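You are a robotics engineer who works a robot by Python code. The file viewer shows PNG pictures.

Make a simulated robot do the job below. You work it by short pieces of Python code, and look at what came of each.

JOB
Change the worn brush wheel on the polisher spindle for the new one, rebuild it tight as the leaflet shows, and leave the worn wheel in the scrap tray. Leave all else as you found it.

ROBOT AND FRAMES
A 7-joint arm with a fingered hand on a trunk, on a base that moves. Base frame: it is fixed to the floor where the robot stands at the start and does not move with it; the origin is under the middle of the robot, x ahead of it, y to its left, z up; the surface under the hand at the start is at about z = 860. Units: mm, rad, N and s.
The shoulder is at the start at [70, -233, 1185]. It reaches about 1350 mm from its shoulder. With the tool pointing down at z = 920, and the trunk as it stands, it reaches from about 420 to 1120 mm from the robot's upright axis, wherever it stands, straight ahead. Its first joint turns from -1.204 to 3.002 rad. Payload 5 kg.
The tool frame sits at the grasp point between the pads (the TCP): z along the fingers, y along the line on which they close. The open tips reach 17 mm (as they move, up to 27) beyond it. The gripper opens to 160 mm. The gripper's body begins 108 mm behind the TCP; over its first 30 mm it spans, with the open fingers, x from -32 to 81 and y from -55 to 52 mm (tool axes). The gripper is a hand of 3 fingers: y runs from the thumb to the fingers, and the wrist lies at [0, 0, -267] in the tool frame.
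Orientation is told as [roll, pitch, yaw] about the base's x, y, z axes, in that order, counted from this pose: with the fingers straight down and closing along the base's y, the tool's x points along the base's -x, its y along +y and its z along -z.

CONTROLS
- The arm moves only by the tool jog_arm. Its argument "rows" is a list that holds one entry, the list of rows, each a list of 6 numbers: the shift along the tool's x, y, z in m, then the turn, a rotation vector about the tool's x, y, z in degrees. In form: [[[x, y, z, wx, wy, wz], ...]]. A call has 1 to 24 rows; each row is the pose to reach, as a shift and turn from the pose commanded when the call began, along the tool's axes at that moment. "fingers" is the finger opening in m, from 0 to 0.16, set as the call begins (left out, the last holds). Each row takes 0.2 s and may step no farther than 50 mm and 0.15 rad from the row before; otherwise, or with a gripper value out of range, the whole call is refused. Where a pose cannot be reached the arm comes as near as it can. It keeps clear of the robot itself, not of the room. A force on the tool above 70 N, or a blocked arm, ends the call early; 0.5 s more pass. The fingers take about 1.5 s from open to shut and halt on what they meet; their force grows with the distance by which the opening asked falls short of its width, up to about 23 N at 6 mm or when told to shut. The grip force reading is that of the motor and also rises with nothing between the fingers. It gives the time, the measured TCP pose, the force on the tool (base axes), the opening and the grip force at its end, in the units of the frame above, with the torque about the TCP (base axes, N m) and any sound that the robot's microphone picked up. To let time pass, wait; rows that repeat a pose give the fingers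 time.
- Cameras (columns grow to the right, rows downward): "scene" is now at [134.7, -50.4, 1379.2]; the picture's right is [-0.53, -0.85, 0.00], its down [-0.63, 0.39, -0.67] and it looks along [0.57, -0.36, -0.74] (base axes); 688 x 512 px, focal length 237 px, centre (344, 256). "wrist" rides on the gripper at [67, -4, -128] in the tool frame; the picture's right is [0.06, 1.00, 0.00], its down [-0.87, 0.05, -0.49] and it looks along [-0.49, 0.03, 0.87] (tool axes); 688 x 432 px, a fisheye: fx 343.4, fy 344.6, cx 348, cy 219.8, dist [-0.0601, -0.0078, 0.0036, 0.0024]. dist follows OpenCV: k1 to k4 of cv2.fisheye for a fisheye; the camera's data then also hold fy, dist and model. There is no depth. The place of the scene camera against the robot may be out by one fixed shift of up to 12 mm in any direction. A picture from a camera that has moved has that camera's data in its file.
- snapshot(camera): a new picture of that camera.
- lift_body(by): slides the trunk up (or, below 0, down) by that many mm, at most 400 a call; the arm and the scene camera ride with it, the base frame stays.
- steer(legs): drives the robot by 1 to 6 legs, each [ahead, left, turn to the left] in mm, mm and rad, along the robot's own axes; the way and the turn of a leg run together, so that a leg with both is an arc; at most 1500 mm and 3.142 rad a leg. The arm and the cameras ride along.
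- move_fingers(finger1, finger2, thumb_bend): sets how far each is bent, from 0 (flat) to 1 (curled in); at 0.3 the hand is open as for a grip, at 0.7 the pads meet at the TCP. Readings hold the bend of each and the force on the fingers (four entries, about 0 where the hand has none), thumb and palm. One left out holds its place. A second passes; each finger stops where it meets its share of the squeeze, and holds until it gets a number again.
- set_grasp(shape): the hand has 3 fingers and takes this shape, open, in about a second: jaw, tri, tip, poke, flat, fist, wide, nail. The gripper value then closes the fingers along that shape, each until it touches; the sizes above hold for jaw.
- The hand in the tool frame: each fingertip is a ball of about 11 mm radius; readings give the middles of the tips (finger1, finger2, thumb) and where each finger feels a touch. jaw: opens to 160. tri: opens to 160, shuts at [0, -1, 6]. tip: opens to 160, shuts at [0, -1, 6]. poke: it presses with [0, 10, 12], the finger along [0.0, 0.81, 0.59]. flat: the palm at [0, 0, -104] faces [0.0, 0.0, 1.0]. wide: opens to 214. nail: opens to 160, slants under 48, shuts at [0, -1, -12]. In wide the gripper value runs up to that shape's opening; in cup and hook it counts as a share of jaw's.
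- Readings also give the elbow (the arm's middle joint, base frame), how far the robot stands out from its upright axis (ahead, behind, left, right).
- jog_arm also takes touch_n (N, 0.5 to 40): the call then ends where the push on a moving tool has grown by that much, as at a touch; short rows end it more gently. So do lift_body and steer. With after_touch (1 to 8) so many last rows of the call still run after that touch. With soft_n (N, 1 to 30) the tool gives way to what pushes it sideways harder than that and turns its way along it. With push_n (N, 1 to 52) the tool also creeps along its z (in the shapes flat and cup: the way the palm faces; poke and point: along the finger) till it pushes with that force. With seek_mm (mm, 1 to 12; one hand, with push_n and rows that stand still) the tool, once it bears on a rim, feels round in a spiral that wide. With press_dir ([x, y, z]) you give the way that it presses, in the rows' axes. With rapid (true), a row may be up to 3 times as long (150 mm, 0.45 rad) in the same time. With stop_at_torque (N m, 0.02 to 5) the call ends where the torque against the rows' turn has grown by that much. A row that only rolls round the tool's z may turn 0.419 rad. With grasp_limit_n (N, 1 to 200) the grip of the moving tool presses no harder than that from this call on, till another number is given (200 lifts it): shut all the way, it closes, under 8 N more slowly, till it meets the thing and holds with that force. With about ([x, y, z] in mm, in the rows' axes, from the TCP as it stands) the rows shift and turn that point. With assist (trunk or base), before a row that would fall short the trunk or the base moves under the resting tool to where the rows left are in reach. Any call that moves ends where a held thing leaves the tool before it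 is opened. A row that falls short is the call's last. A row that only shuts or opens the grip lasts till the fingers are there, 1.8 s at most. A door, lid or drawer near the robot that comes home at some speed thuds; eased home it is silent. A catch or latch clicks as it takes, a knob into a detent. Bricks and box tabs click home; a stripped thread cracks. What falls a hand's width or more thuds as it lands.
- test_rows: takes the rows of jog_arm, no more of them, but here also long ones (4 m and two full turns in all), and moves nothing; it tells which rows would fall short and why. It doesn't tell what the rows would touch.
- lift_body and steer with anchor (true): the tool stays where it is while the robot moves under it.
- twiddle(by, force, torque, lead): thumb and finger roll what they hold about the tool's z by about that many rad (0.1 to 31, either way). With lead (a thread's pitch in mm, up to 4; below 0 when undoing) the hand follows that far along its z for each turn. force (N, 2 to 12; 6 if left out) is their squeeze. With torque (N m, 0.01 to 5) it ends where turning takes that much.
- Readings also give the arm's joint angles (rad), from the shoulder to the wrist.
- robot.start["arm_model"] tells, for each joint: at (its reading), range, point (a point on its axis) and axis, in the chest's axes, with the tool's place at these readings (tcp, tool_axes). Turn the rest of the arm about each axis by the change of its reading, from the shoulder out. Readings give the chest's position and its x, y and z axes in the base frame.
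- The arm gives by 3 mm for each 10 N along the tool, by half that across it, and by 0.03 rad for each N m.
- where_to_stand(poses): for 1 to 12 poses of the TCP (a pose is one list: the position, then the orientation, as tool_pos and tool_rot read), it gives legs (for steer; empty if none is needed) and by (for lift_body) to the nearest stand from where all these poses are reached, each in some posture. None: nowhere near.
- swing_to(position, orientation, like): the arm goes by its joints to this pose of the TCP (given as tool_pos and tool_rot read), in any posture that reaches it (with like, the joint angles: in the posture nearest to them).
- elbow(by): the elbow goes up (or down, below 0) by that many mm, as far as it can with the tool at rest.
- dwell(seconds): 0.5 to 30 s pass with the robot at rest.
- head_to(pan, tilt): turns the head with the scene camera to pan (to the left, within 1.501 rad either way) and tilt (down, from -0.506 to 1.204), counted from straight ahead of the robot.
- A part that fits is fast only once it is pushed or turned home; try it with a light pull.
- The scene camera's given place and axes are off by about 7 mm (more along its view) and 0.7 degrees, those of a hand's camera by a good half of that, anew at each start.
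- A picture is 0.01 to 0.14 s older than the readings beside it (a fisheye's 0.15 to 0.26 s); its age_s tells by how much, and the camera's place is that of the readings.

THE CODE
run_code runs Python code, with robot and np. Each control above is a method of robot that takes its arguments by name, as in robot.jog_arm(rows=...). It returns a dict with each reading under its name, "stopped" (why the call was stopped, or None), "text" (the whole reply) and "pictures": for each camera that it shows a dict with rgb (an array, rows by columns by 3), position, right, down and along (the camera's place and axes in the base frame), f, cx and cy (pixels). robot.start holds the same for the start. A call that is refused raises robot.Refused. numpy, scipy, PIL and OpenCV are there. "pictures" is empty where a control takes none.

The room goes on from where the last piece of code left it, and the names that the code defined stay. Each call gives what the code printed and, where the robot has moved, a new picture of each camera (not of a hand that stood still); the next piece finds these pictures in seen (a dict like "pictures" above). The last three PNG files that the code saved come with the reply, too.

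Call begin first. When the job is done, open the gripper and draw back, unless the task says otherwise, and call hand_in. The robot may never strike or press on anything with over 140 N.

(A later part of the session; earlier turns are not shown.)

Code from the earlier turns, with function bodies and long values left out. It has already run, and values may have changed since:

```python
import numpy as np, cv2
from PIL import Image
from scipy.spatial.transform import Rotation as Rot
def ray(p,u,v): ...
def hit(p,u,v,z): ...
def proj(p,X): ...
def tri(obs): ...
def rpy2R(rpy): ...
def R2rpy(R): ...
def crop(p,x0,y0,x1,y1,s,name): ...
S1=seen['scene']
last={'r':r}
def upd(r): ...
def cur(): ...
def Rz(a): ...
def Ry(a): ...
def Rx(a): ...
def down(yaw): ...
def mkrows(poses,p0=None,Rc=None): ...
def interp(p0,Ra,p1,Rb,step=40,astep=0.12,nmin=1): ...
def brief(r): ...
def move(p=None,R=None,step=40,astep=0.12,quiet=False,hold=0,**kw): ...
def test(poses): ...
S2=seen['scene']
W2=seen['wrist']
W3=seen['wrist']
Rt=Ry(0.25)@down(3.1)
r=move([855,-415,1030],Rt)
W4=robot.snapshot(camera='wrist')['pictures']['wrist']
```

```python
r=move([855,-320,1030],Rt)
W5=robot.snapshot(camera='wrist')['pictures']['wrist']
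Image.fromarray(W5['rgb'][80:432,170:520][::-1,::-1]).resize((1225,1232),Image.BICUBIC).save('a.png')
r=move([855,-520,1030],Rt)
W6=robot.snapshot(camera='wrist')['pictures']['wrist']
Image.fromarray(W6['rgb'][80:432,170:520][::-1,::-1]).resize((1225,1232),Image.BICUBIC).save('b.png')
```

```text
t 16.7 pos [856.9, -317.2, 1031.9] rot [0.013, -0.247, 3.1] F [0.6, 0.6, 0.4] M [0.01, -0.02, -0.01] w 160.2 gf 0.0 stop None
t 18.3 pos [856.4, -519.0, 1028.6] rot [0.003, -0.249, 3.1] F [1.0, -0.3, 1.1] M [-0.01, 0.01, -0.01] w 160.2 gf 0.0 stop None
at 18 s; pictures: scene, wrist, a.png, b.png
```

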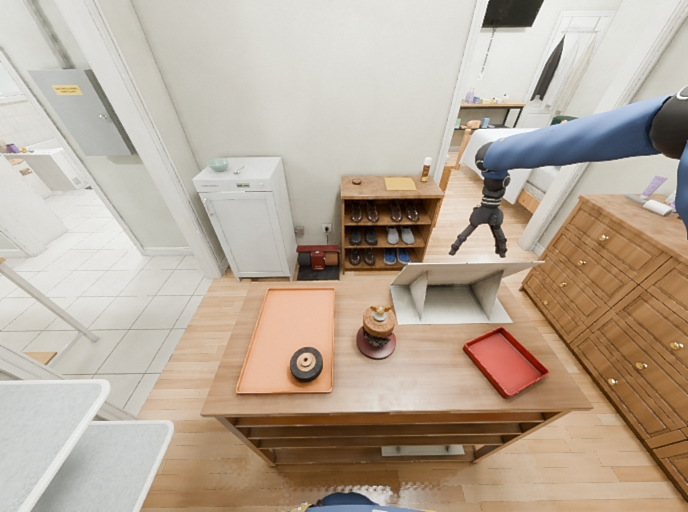

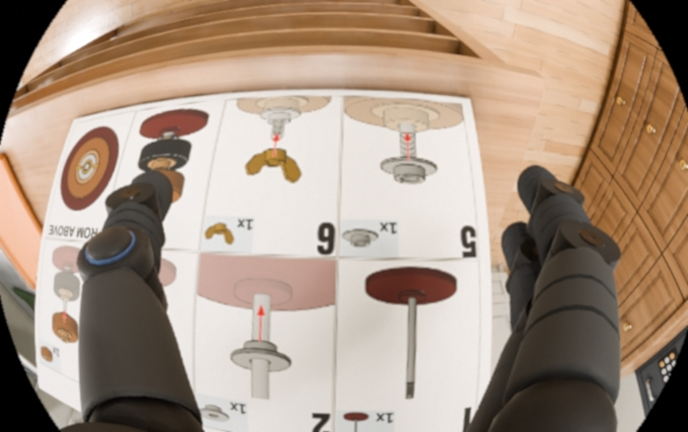

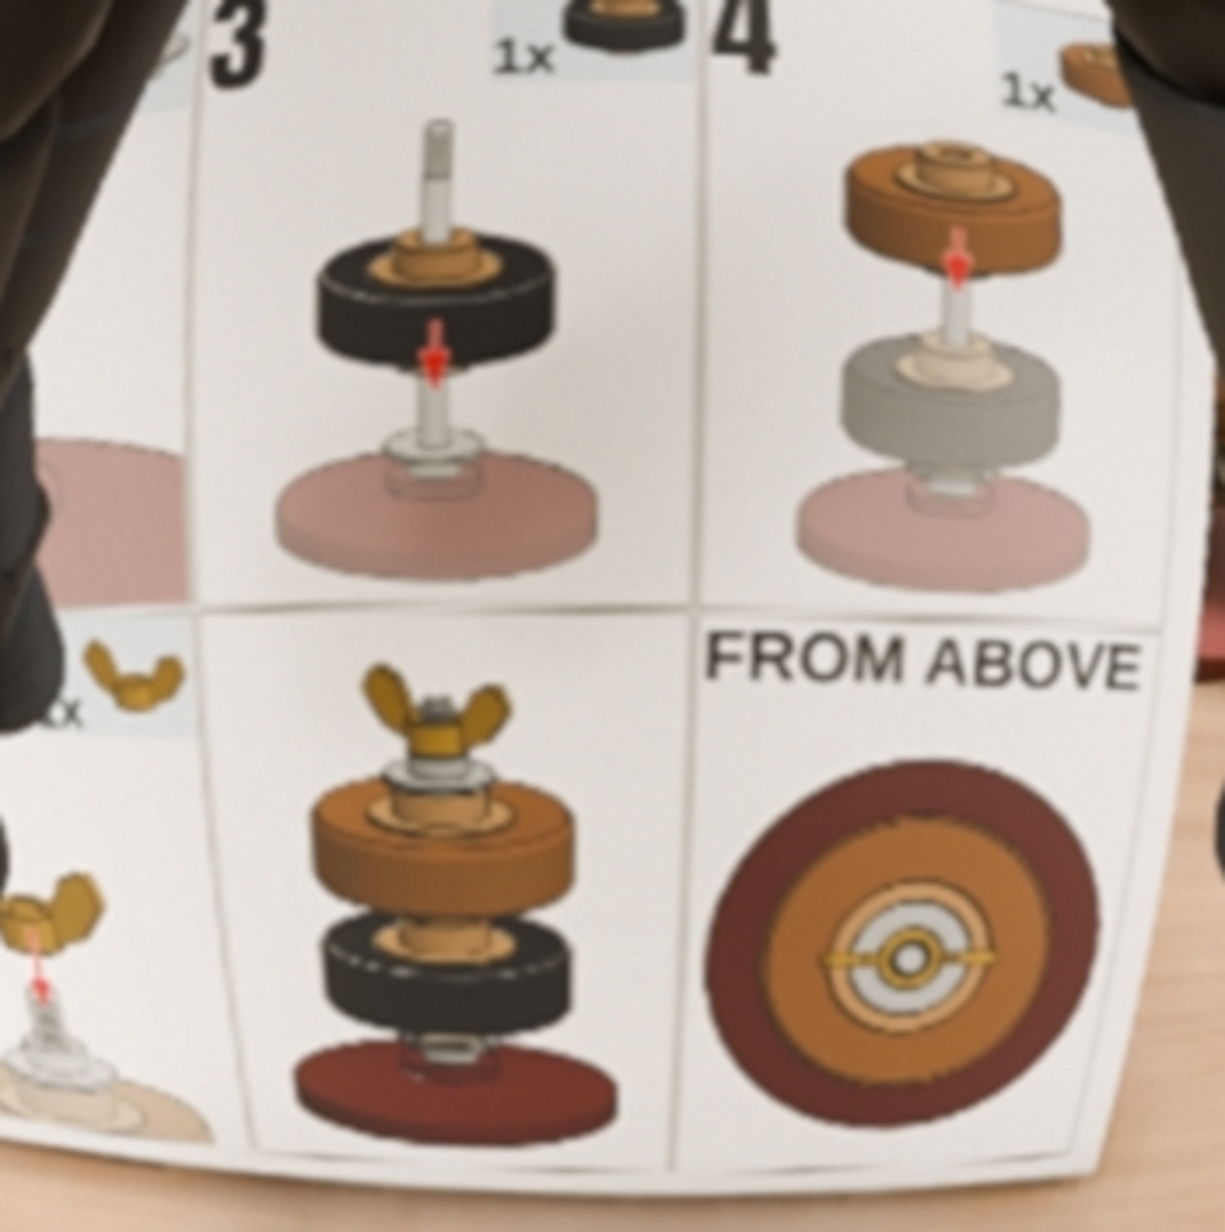

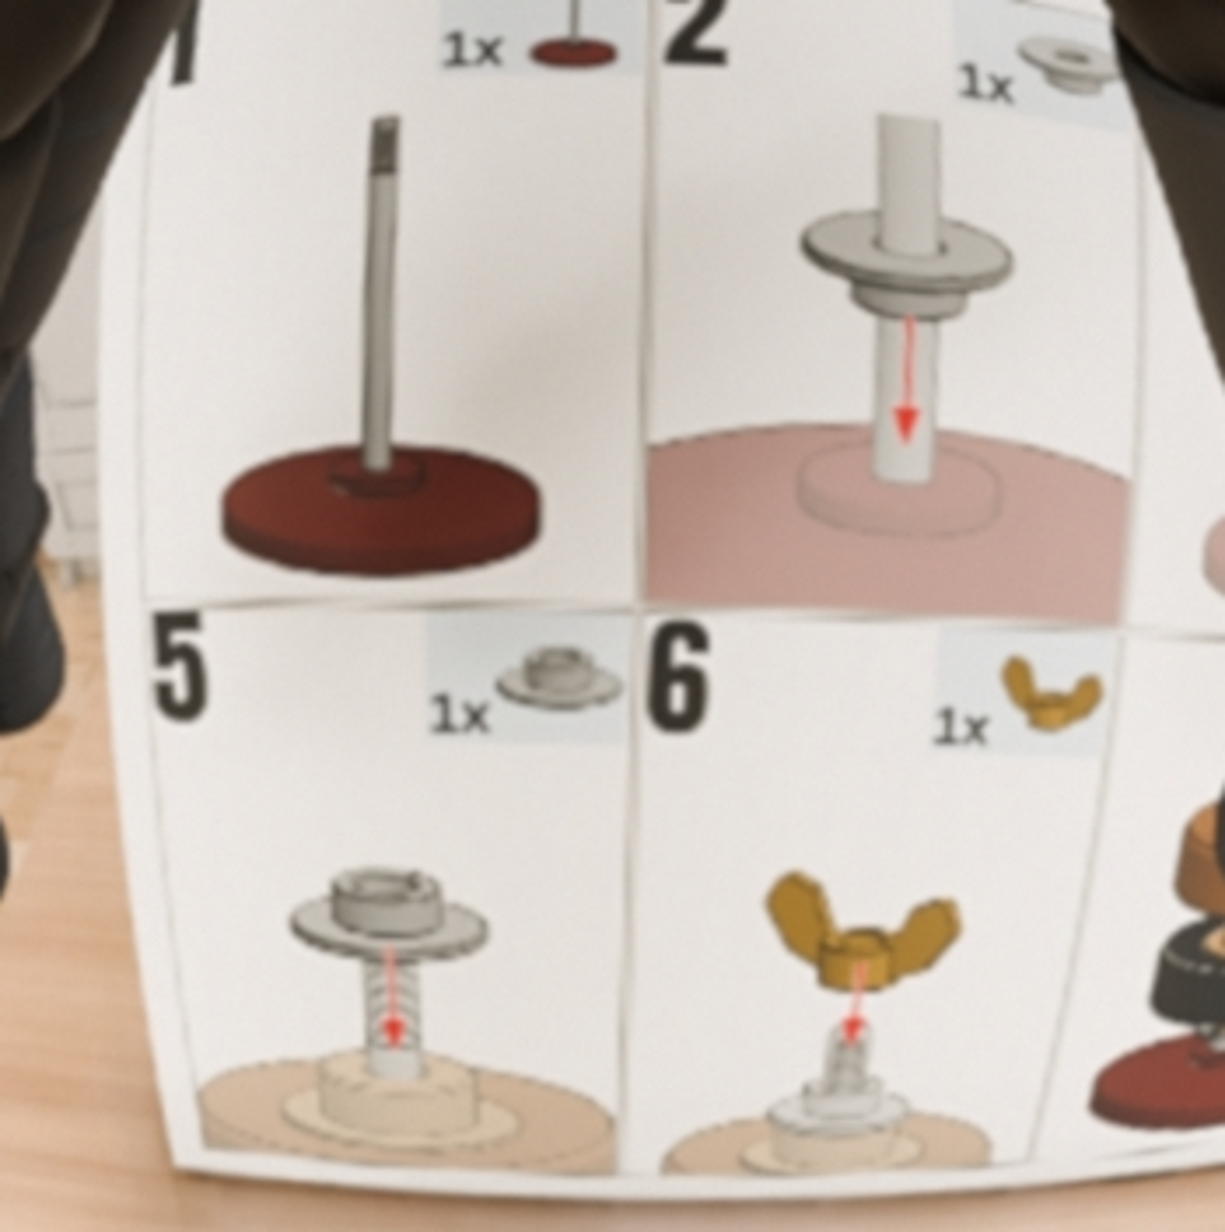

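```python
r=move([950,-415,1130],down(3.1))
r=move([950,-415,1270],down(3.1))
test([([750,-200,1280],down(1.6)),([600,-114,1250],down(0)),([600,-114,1120],down(0))])
r=move([750,-200,1280],down(1.6))
r=move([600,-114,1250],down(0))
print(r['joint angles'],r['elbow'])
```

```text
t 19.8 pos [948.4, -415.5, 1130.1] rot [0.01, -0.002, 3.102] F [0.0, 0.1, 0.7] M [0.0, 0.0, -0.01] w 160.2 gf 0.0 stop None
t 21.6 pos [947.5, -414.7, 1269.5] rot [-0.007, 0.002, 3.101] F [0.1, -0.1, 0.1] M [0.0, -0.03, 0.02] w 160.2 gf 0.2 stop None
every row is in reach
fingertips at the last pose, as now bent (base frame): [[589.0, -24.0, 1113.0], [619.0, -24.0, 1113.0], [603.0, -206.0, 1113.0]]
t 25.4 pos [752.9, -200.6, 1278.2] rot [-0.001, -0.002, 1.597] F [-0.2, -0.9, 0.0] M [-0.02, 0.04, 0.03] w 160.2 gf 0.1 stop None
t 28.6 pos [598.9, -111.9, 1250.1] rot [0.001, -0.004, -0.004] F [0.0, -0.1, 0.2] M [-0.01, 0.0, -0.03] w 160.2 gf 0.0 stop None
[2.288, 0.567, -1.991, 2.189, -1.218, 0.471, 1.583] [450.3, -504.8, 1717.6]
at 29 s; pictures: scene, wrist
```

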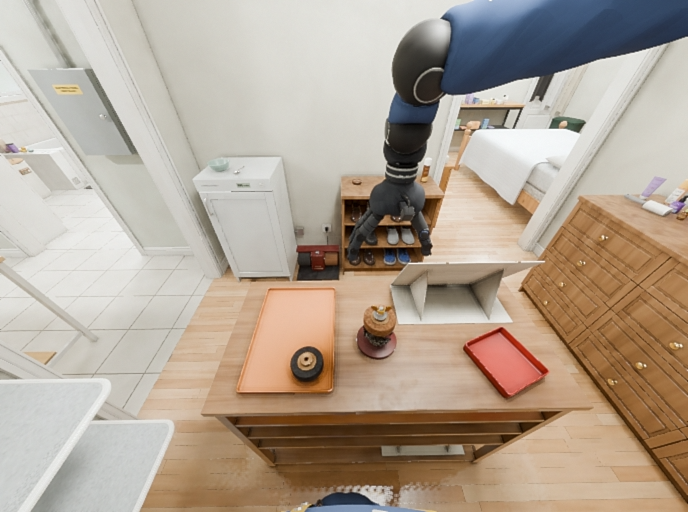

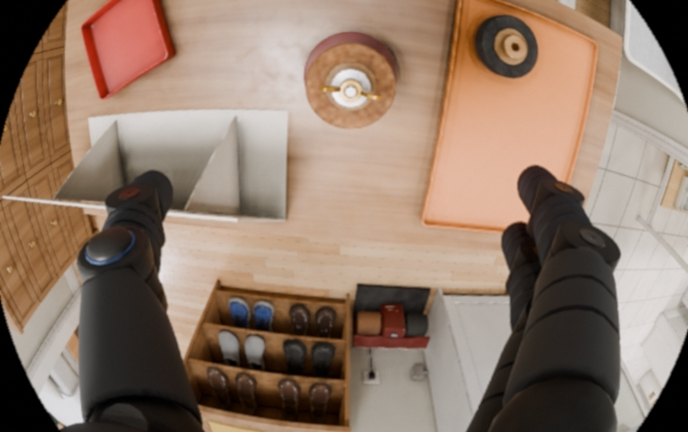

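```python
def snap(c='wrist'):
    r=upd(robot.snapshot(camera=c)); return r['pictures'][c]
r_=robot.snapshot(camera='wrist'); print(r_.keys())
W7=seen['wrist']
print(tri([(W7,350.5,91),(W2,96,69),(S1,391.5,250.5)]))
r=move([590,-114,1150],down(0))
W8=seen['wrist'] if False else robot.snapshot(camera='wrist')['pictures']['wrist']
crop(W8,250,20,450,220,5,'a.png')
```

```text
dict_keys(['stopped', 'text', 'taken', 'pictures'])
(array([ 581.885, -109.409, 1041.59 ]), [1.71, 5.12, 4.97])
t 29.7 pos [589.8, -116.1, 1149.4] rot [-0.002, 0.007, 0.0] F [-0.1, -0.1, 0.5] M [0.0, -0.01, 0.0] w 160.2 gf 0.0 stop None
at 30 s; pictures: scene, wrist, a.png
```

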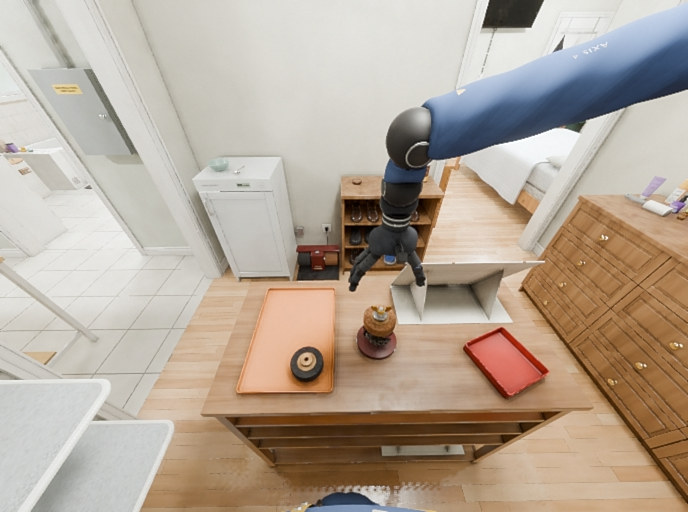

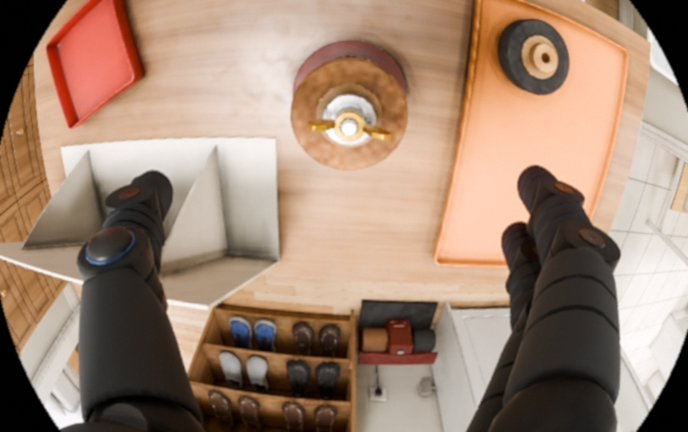

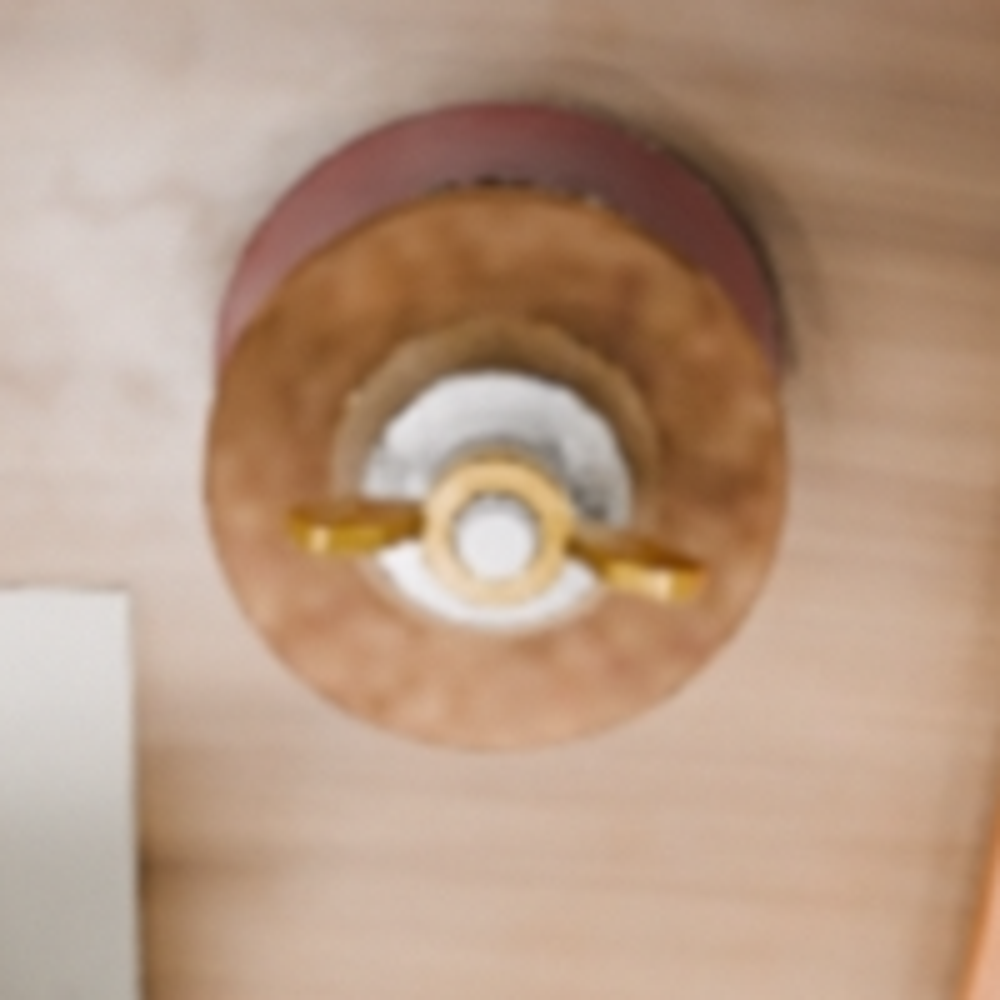

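```python
def snap(c='wrist',dw=0.5):
    r=upd(robot.dwell(seconds=dw))
    p=dict(robot.snapshot(camera=c)['pictures'][c])
    p['tp']=np.array(r['tool_pos'],float); p['tR']=rpy2R(r['tool_rot']); p['r']=r
    return p
views=[]
r=move([585,-112,1150],down(0),fingers=0.07,hold=3)
views.append(snap())
for pos,yaw in [([585,-112,1090],0),([545,-112,1090],0),([585,-80,1090],0),([585,-112,1090],0.8),([585,-112,1090],1.6),([585,-112,1090],2.4),([585,-112,1090],3.1)]:
    r=move(pos,down(yaw))
    if r['stopped']: break
    views.append(snap()); print(last['r']['joint angles'], last['r']['robot x, y, heading'])
tiles=[]
for v in views:
    u=proj(v,[585,-112,1042])[0]; x0=int(u[0])-70; y0=int(u[1])-70; v['o']=(x0,y0)
    tiles.append(cv2.resize(v['rgb'][max(y0,0):y0+140,x0:x0+140],(420,420),interpolation=cv2.INTER_CUBIC))
Image.fromarray(np.vstack([np.hstack(tiles[:4]),np.hstack(tiles[4:8])])).save('a.png')
```

```text
t 30.9 pos [585.0, -111.7, 1151.8] rot [0.001, -0.004, 0.001] F [0.2, 0.9, -0.3] M [-0.02, -0.01, 0.02] w 98.8 gf 0.0 stop None
t 32.6 pos [583.2, -111.2, 1089.6] rot [0.0, 0.003, 0.002] F [0.0, 0.1, 1.2] M [-0.01, -0.01, -0.02] w 69.5 gf 0.0 stop None
[2.07, 0.541, -2.086, 2.25, -1.124, 0.178, 1.639] [-2.8, 1.7, 0.0]
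t 34.3 pos [546.1, -114.9, 1087.8] rot [-0.002, -0.001, 0.002] F [0.8, -0.1, -0.3] M [0.0, -0.02, 0.02] w 69.5 gf 0.1 stop None
[2.072, 0.548, -2.08, 2.334, -1.119, 0.148, 1.709] [-2.8, 1.7, 0.0]
t 35.7 pos [587.0, -79.5, 1089.7] rot [-0.003, 0.002, 0.001] F [0.6, 0.1, 0.4] M [0.01, -0.01, -0.01] w 69.5 gf 0.1 stop None
[2.049, 0.482, -2.056, 2.224, -1.124, 0.183, 1.677] [-2.8, 1.7, 0.0]
t 38.1 pos [585.0, -114.2, 1093.3] rot [0.003, -0.003, 0.802] F [-0.2, -0.3, 0.9] M [0.02, -0.01, 0.03] w 69.5 gf 0.1 stop None
[2.1, 0.534, -2.122, 2.253, -1.087, 0.185, 0.841] [-2.8, 1.7, 0.0]
t 40.4 pos [584.4, -110.4, 1089.1] rot [0.002, -0.001, 1.596] F [0.2, -0.8, 0.0] M [0.0, -0.03, -0.02] w 69.5 gf 0.0 stop None
[2.117, 0.511, -2.154, 2.25, -1.056, 0.19, 0.052] [-2.8, 1.7, 0.0]
t 42.7 pos [583.0, -110.2, 1088.8] rot [0.002, 0.0, 2.407] F [0.2, 0.2, 0.2] M [0.02, -0.02, 0.0] w 69.5 gf 0.1 stop None
[2.152, 0.494, -2.199, 2.25, -1.012, 0.199, -0.752] [-2.8, 1.7, 0.0]
t 45.0 pos [585.7, -113.9, 1089.9] rot [0.001, 0.002, 3.099] F [-0.6, 0.7, 0.6] M [-0.01, -0.01, 0.02] w 69.5 gf 0.0 stop None
[2.138, 0.508, -2.18, 2.248, -1.035, 0.195, -1.457] [-2.8, 1.7, 0.0]
at 46 s; pictures: scene, wrist, a.png
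```

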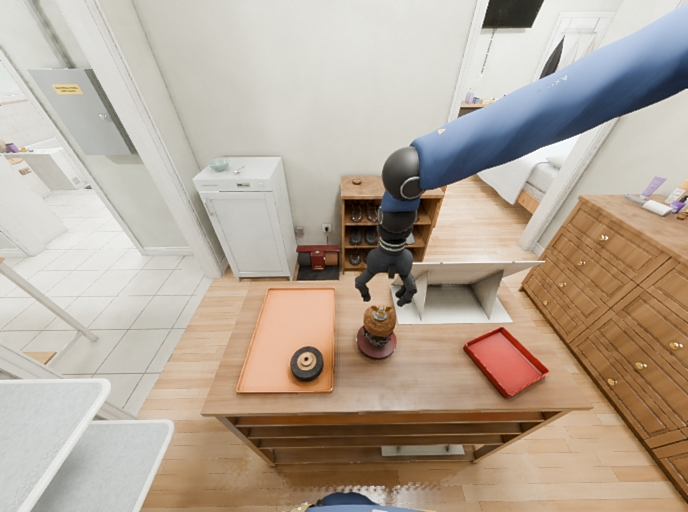

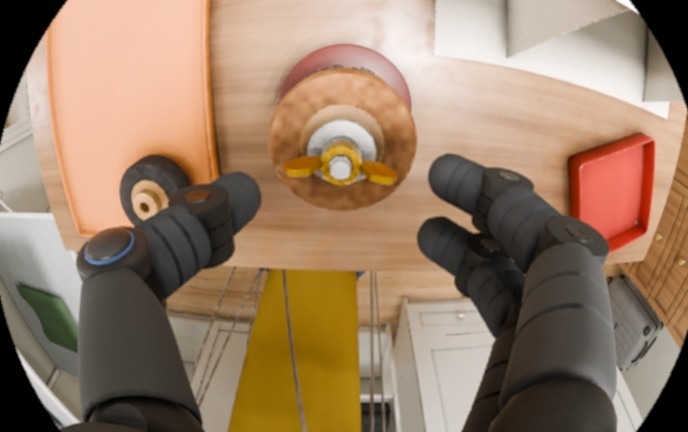

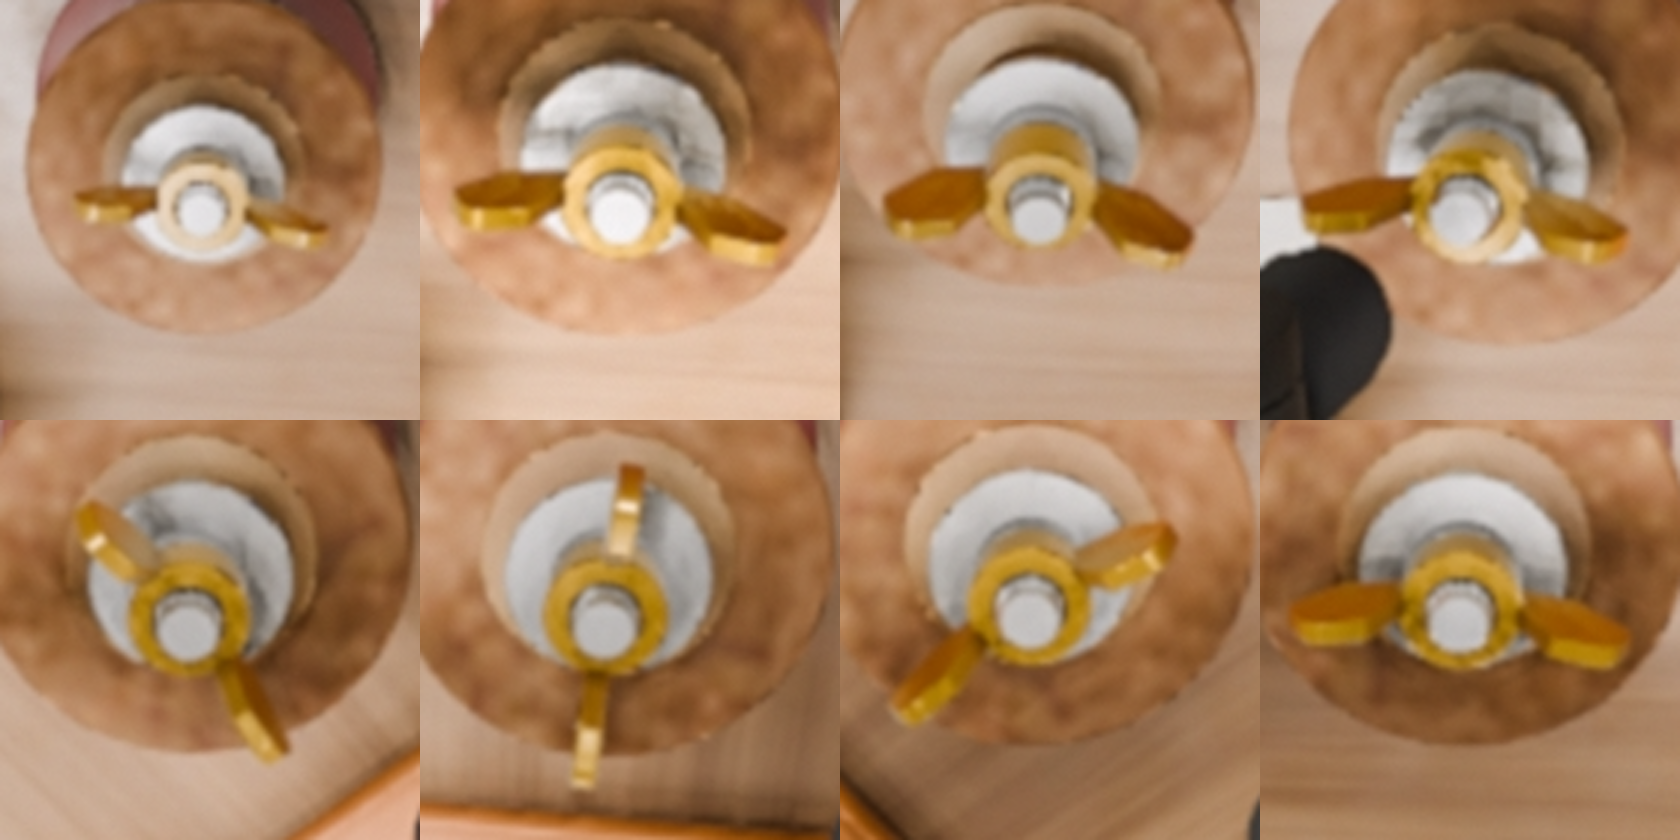

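```python
from scipy.optimize import least_squares
tc=[(203,210),(202,211),(199,217),(201,212),(188,210),(184,209),(191,201),(199,204)]
for v,t in zip(views,tc):
    v['tip']=np.array(v['o'])+(np.array(t)+0.5)/3-0.5
    Rc=np.stack([v['right'],v['down'],v['along']],1)
    print(v['tR'].T@(v['position']-v['tp']), (v['tR'].T@Rc)[:,2], v['tip'], v['tp'])
def corr(p,c):
    q=dict(p); Rc=np.stack([p['right'],p['down'],p['along']],1)
    q['position']=np.array(p['position'])+Rc@c[:3]
    Rn=Rc@Rot.from_rotvec(c[3:6]).as_matrix()
    q['right'],q['down'],q['along']=Rn.T
    return q
def res(x):
    e=[(proj(corr(v,x[3:]),x[:3])[0]-v['tip'])/0.7 for v in views]
    return np.concatenate(e+[x[3:6]/3,x[6:9]/0.005])
s=least_squares(res,np.r_[585,-112,1042,np.zeros(6)])
print(s.x, s.fun[:16]*0.7)
print(np.sqrt(np.diag(np.linalg.inv(s.jac.T@s.jac))))
print(tri([(v,*v['tip']) for v in views]))
```

```text
[  65.497   -4.107 -126.967] [-0.491  0.03   0.871] [344.333 134.667] [ 585.  -111.8 1151.8]
[  66.635   -3.767 -127.133] [-0.492  0.03   0.87 ] [342. 170.] [ 583.2 -111.  1090. ]
[  67.007   -3.518 -126.193] [-0.493  0.032  0.869] [342. 233.] [ 546.4 -114.7 1087.6]
[  65.604   -4.262 -127.196] [-0.491  0.034  0.87 ] [283.667 160.333] [ 587.   -79.1 1089.6]
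[  67.062   -3.788 -125.142] [-0.494  0.031  0.869] [341.333 168.667] [ 584.8 -114.1 1093.4]
[  66.334   -5.907 -126.478] [-0.49   0.031  0.871] [341.    164.333] [ 584.3 -110.3 1089.2]
[  70.39    -6.53  -128.594] [-0.491  0.032  0.871] [344.333 166.667] [ 583.3 -110.6 1088.8]
[  68.606   -4.979 -127.058] [-0.492  0.032  0.87 ] [340.    169.667] [ 585.9 -114.4 1089.7]
[ 586.412 -111.751 1041.936    2.512    0.573    0.748   -0.003    0.001
   -0.001] [-0.013  0.802 -1.255  1.061  0.41  -0.853 -0.922  0.038  1.292  0.538
  1.268 -0.415  0.142  0.398 -0.855 -1.405]
[0.171 0.167 3.344 0.848 1.699 2.655 0.004 0.004 0.004]
(array([ 587.264, -112.932, 1039.498]), [2.59, 1.83, 1.84, 1.92, 2.09, 2.91, 3.32, 3.72])
at 46 s; pictures: none, as the robot has not moved
```

```python
cal=s.x[3:].copy()
log=[]
for d in [(0,0,-0.01),(0.01,0,0),(0,0.01,0),(-0.01,0,0),(0,-0.01,0),(0,0,0.01),(0,0,-0.002),(0,0,0.002)]:
    r=robot.jog_arm(rows=[[list(d)+[0,0,0]]])
    pc=r['pictures']['wrist']['position']
    v=snap()
    print(d,r['tool_pos'],v['tp'],pc,v['position'],v['along'],v['r']['tool_rot'])
    log.append(v)
```

```text
Traceback (most recent call last):
  File "code15", line 6, in <module>
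    pc=r['pictures']['wrist']['position']
       ~~~~~~~~~~~~~^^^^^^^^^
KeyError: 'wrist'
at 46 s; pictures: scene, wrist
```

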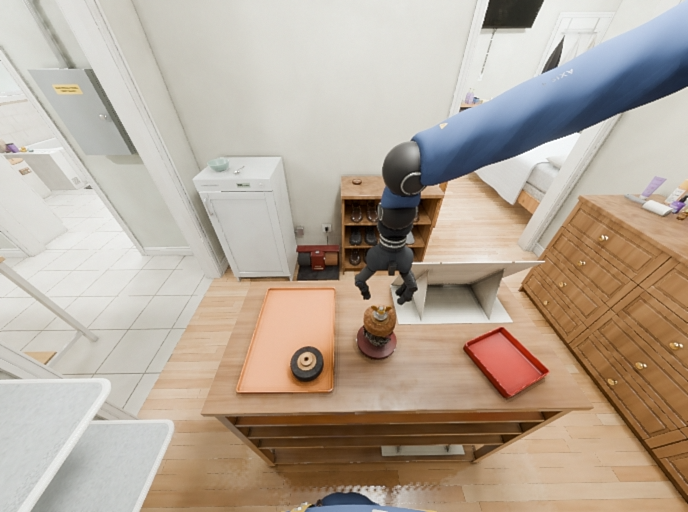

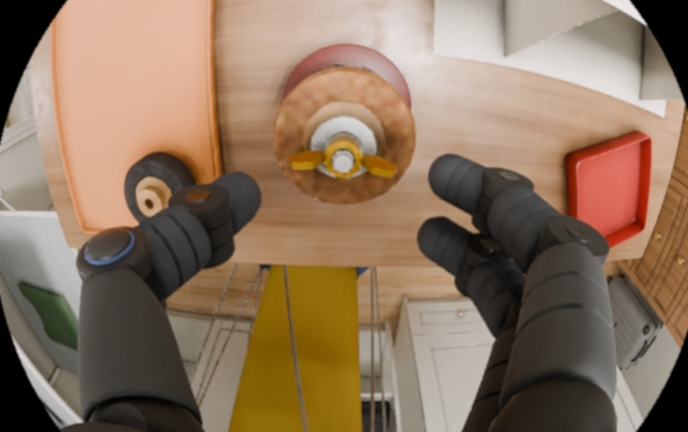

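```python
log=[snap()]
print(log[0]['tp'],log[0]['position'])
for d in [(0.01,0,0),(0,0.01,0),(-0.01,0,0),(0,-0.01,0),(0,0,0.01),(0,0,-0.002),(0,0,0.002)]:
    r=robot.jog_arm(rows=[[list(d)+[0,0,0]]])
    v=snap()
    print(d,r['tool_pos'],v['tp'],v['position'],v['along'].round(4),v['r']['tool_rot'],v['r']['joint angles'])
    log.append(v)
```

```text
[ 586.9 -112.8 1099.2] [ 653.3 -111.6 1226.1]
(0.01, 0, 0) [596.1, -112.5, 1099.0] [ 595.7 -112.5 1099.3] [ 663.6 -111.7 1226.4] [-0.491 -0.008 -0.871] [-0.001, 0.002, 3.097] [2.147, 0.51, -2.173, 2.227, -1.044, 0.218, -1.475]
(0, 0.01, 0) [597.7, -123.6, 1100.9] [ 595.4 -124.3 1098.8] [ 663.6 -123.2 1226.6] [-0.492 -0.008 -0.87 ] [-0.001, 0.002, 3.097] [2.15, 0.529, -2.18, 2.232, -1.047, 0.215, -1.491]
(-0.01, 0, 0) [586.2, -122.0, 1099.2] [ 586.2 -122.1 1099.2] [ 654.3 -122.7 1226.2] [-0.491 -0.009 -0.871] [-0.001, 0.002, 3.097] [2.15, 0.532, -2.175, 2.255, -1.049, 0.208, -1.471]
(0, -0.01, 0) [587.1, -110.4, 1098.4] [ 586.9 -110.6 1098.4] [ 655.8 -109.8 1226.1] [-0.491 -0.009 -0.871] [-0.001, 0.002, 3.097] [2.142, 0.511, -2.162, 2.244, -1.049, 0.211, -1.457]
(0, 0, 0.01) [587.9, -111.8, 1090.0] [ 588.2 -111.7 1089.8] [ 655.1 -109.5 1216.8] [-0.492 -0.007 -0.871] [0.001, 0.002, 3.097] [2.136, 0.503, -2.182, 2.244, -1.031, 0.195, -1.456]
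(0, 0, -0.002) [588.1, -111.8, 1090.4] [ 588.1 -111.8 1090.2] [ 654.2 -110.4 1218. ] [-0.491 -0.01  -0.871] [-0.001, 0.002, 3.097] [2.14, 0.504, -2.18, 2.244, -1.033, 0.199, -1.456]
(0, 0, 0.002) [587.2, -112.5, 1089.7] [ 587.3 -112.4 1089.8] [ 654.  -112.3 1216.9] [-0.491 -0.007 -0.871] [-0.001, 0.002, 3.097] [2.138, 0.506, -2.182, 2.246, -1.033, 0.195, -1.457]
at 56 s; pictures: scene, wrist
```

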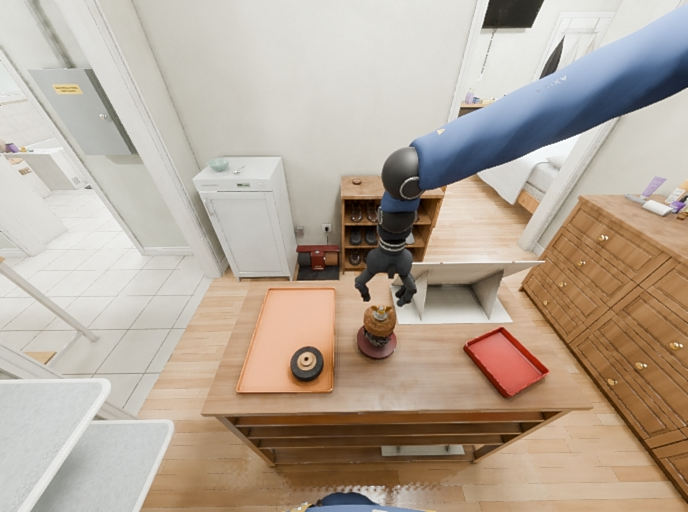

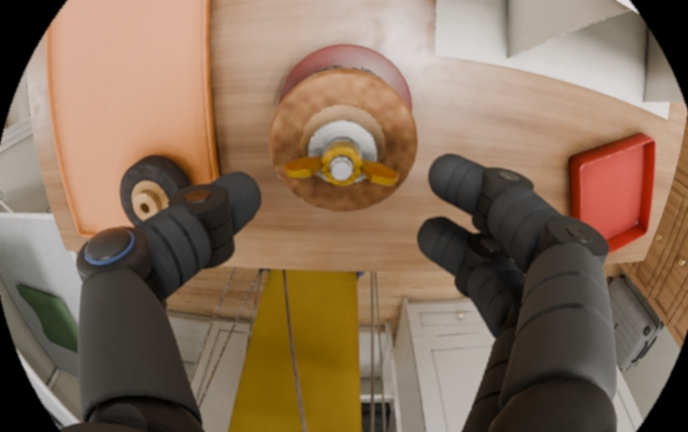

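```python
def match(va,uva,vb,guess,h=22,sr=14):
    a=cv2.cvtColor(va['rgb'],cv2.COLOR_RGB2GRAY).astype(np.float32); b=cv2.cvtColor(vb['rgb'],cv2.COLOR_RGB2GRAY).astype(np.float32)
    T=cv2.getRectSubPix(a,(2*h+1,2*h+1),tuple(map(float,uva)))
    gx,gy=int(round(guess[0])),int(round(guess[1]))
    B=b[gy-h-sr:gy+h+sr+1,gx-h-sr:gx+h+sr+1]
    m=cv2.matchTemplate(B,T,cv2.TM_CCOEFF_NORMED); j,i=np.unravel_index(m.argmax(),m.shape)
    f=lambda l,c,r_:0.5*(l-r_)/(l-2*c+r_)
    return np.array([gx-sr+i+f(*m[j,i-1:i+2]),gy-sr+j+f(*m[j-1:j+2,i])]),m.max()
X=s.x[:3]
cmd=np.zeros(3); ds=[(0,0,0),(0.01,0,0),(0,0.01,0),(-0.01,0,0),(0,-0.01,0),(0,0,0.01),(0,0,-0.002),(0,0,0.002)]
for v,d in zip(log,ds):
    cmd+=down(3.1)@np.array(d)*1000
    g=proj(corr(v,cal),X)[0]
    m,q=match(views[7],views[7]['tip'],v,g,h=12)
    vv=dict(log[0]); vv['position']=log[0]['position']+cmd
    g2=proj(corr(vv,cal),X)[0]
    print(m,round(q,2),'res given',m-g,'res cmd',m-g2)
```

```text
[342.074 163.169] 0.94 res given [0.176 2.508] res cmd [0.176 2.508]
[341.604 179.144] 0.94 res given [0.408 1.698] res cmd [0.667 2.267]
[323.971 178.843] 0.94 res given [2.384 2.337] res cmd [0.278 2.896]
[323.498 162.578] 0.94 res given [1.627 0.531] res cmd [-0.812  2.855]
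[344.519 166.773] 0.95 res given [0.03  1.884] res cmd [2.621 6.112]
[344.148 171.465] 0.96 res given [-1.274  1.957] res cmd [2.584 4.569]
[343.909 170.376] 0.97 res given [1.078 2.98 ] res cmd [2.276 4.777]
[341.155 170.256] 0.96 res given [0.607 2.639] res cmd [-0.409  3.359]
at 56 s; pictures: none, as the robot has not moved
```

```python
SP=np.array([586.4,-111.8])
r=move([585,-112,1130],down(3.1))
r=move([560,-60,1130],down(-0.0))
print(r['joint angles'])
Rs=down(-0.9)@Ry(-0.8)
dirv=np.array([-np.cos(-0.9),-np.sin(-0.9),0])
ps=np.r_[SP,970]+dirv*110
print(ps,Rs)
test([(np.r_[SP,1130]+dirv*130,down(-0.9)),(ps,Rs)])
```

```text
t 57.0 pos [583.1, -112.2, 1129.9] rot [-0.001, 0.002, 3.097] F [0.3, 0.5, -0.4] M [0.0, 0.04, 0.03] w 69.6 gf 0.1 stop None
t 62.9 pos [559.5, -59.8, 1129.4] rot [-0.001, -0.002, 0.001] F [0.1, -0.5, 0.4] M [-0.04, 0.02, 0.0] w 69.6 gf 0.0 stop None
[2.073, 0.471, -1.965, 2.271, -1.175, 0.239, 1.756]
[518.023 -25.634 970.   ] [[-0.433  0.783  0.446]
 [ 0.546  0.622 -0.562]
 [-0.717  0.    -0.697]]
would fall short: row 2 (row 2: joint 5, 7 at its end (1 is at the shoulder); short by 94.0 mm and 0.489 rad; another posture of the arm reaches the last pose; with assist the robot looks for a place from which the rows are in reach)
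fingertips at the last pose, as now bent (base frame): [[549.0, 6.0, 955.0], [562.0, -11.0, 977.0], [483.0, -59.0, 967.0]]
at 63 s; pictures: scene, wrist
```

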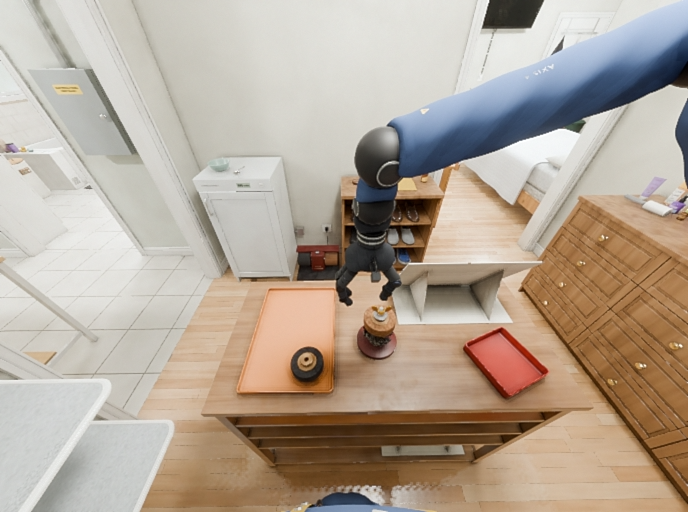

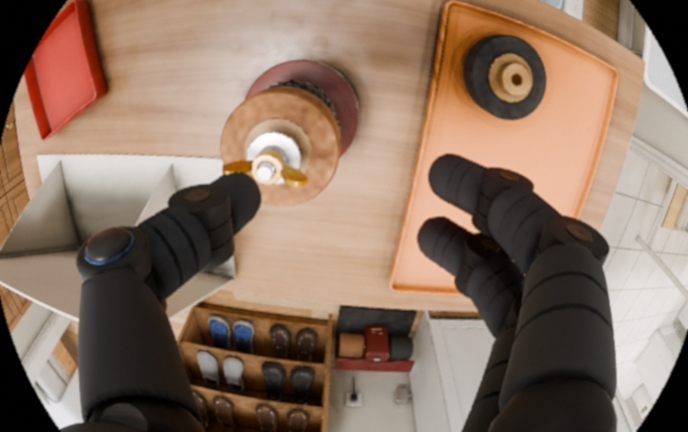

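```python
for yaw in (0.3,0.8,1.2):
    Rs=down(yaw)@Ry(-0.8)
    dirv=np.array([-np.cos(yaw),-np.sin(yaw),0])
    ps=np.r_[SP,950]+dirv*110
    print(yaw,ps)
    test([(np.r_[SP,1130]+dirv*140,down(yaw)),(ps,Rs)])
```

```text
0.3 [ 481.313 -144.307  950.   ]
would fall short: row 1, 2 (row 1: joint 3, 4 at its end (1 is at the shoulder); short by 14.0 mm and 0.035 rad; the last pose is in reach with the trunk moved by 100.0 mm; with assist the robot looks for a place from which the rows are in reach)
fingertips at the last pose, as now bent (base frame): [[462.0, -105.0, 936.0], [482.0, -99.0, 957.0], [499.0, -190.0, 947.0]]
0.8 [ 509.762 -190.709  950.   ]
would fall short: row 2 (row 2: joint 3, 4 at its end (1 is at the shoulder); short by 152.0 mm and 0.698 rad; another posture of the arm reaches the last pose; with assist the robot looks for a place from which the rows are in reach)
fingertips at the last pose, as now bent (base frame): [[473.0, -166.0, 936.0], [488.0, -150.0, 957.0], [547.0, -222.0, 947.0]]
1.2 [ 546.541 -214.324  950.   ]
every row is in reach
fingertips at the last pose, as now bent (base frame): [[503.0, -205.0, 936.0], [510.0, -186.0, 957.0], [592.0, -229.0, 947.0]]
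at 63 s; pictures: scene, wrist
```

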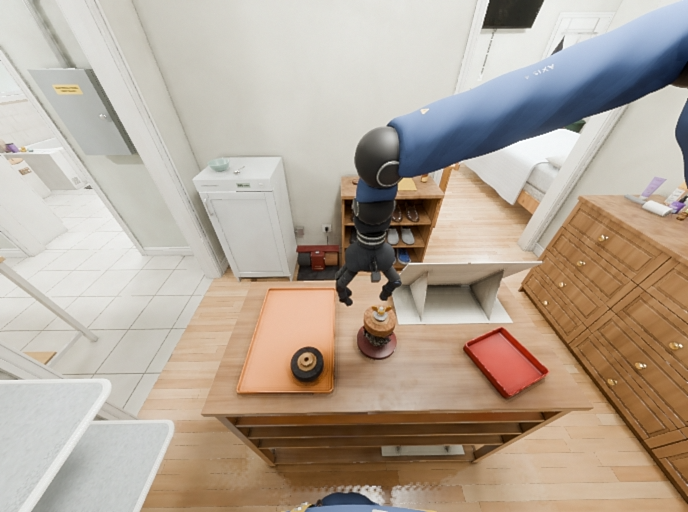

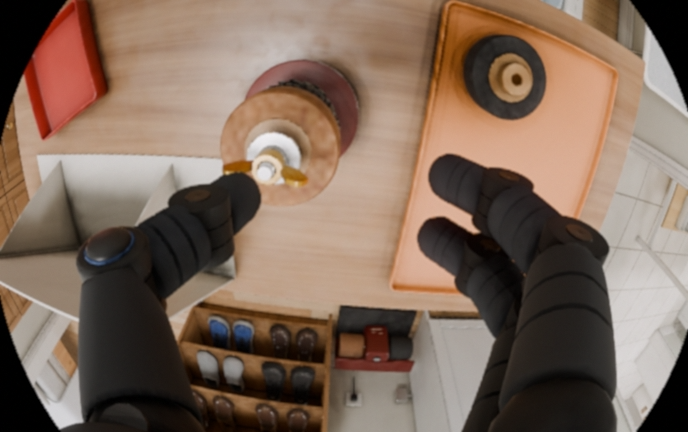

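```python
yaw=1.2
Rs=down(yaw)@Ry(-0.8); dirv=np.array([-np.cos(yaw),-np.sin(yaw),0])
r=move(np.r_[SP,1130]+dirv*140,down(yaw))
r=move(np.r_[SP,1010]+dirv*100,Rs,step=25,astep=0.08)
A1=snap(); print(last['r']['joint angles'],last['r']['elbow'])
r=move(np.r_[SP,930]+dirv*100,Rs,step=25)
A2=snap()
Image.fromarray(A1['rgb'][::-1,::-1][:,170:510]).resize((1020,1296),Image.BICUBIC).save('a.png')
Image.fromarray(A2['rgb'][::-1,::-1][:,170:510]).resize((1020,1296),Image.BICUBIC).save('b.png')
```

```text
t 65.5 pos [536.5, -242.7, 1130.8] rot [0.004, 0.0, 1.203] F [0.6, 1.5, -0.6] M [0.01, 0.01, -0.03] w 69.6 gf 0.0 stop None
t 68.0 pos [551.0, -205.8, 1009.3] rot [-0.001, -0.797, 1.2] F [0.6, -0.7, -0.2] M [-0.01, -0.01, 0.02] w 69.6 gf 0.0 stop None
[1.723, 1.34, -2.145, 2.365, -0.468, -0.037, -0.36] [230.4, -774.2, 1408.2]
t 69.8 pos [549.5, -204.5, 929.6] rot [0.001, -0.799, 1.201] F [-0.1, 0.5, -0.4] M [0.0, -0.01, 0.01] w 69.6 gf 0.0 stop None
at 70 s; pictures: scene, wrist, a.png, b.png
```

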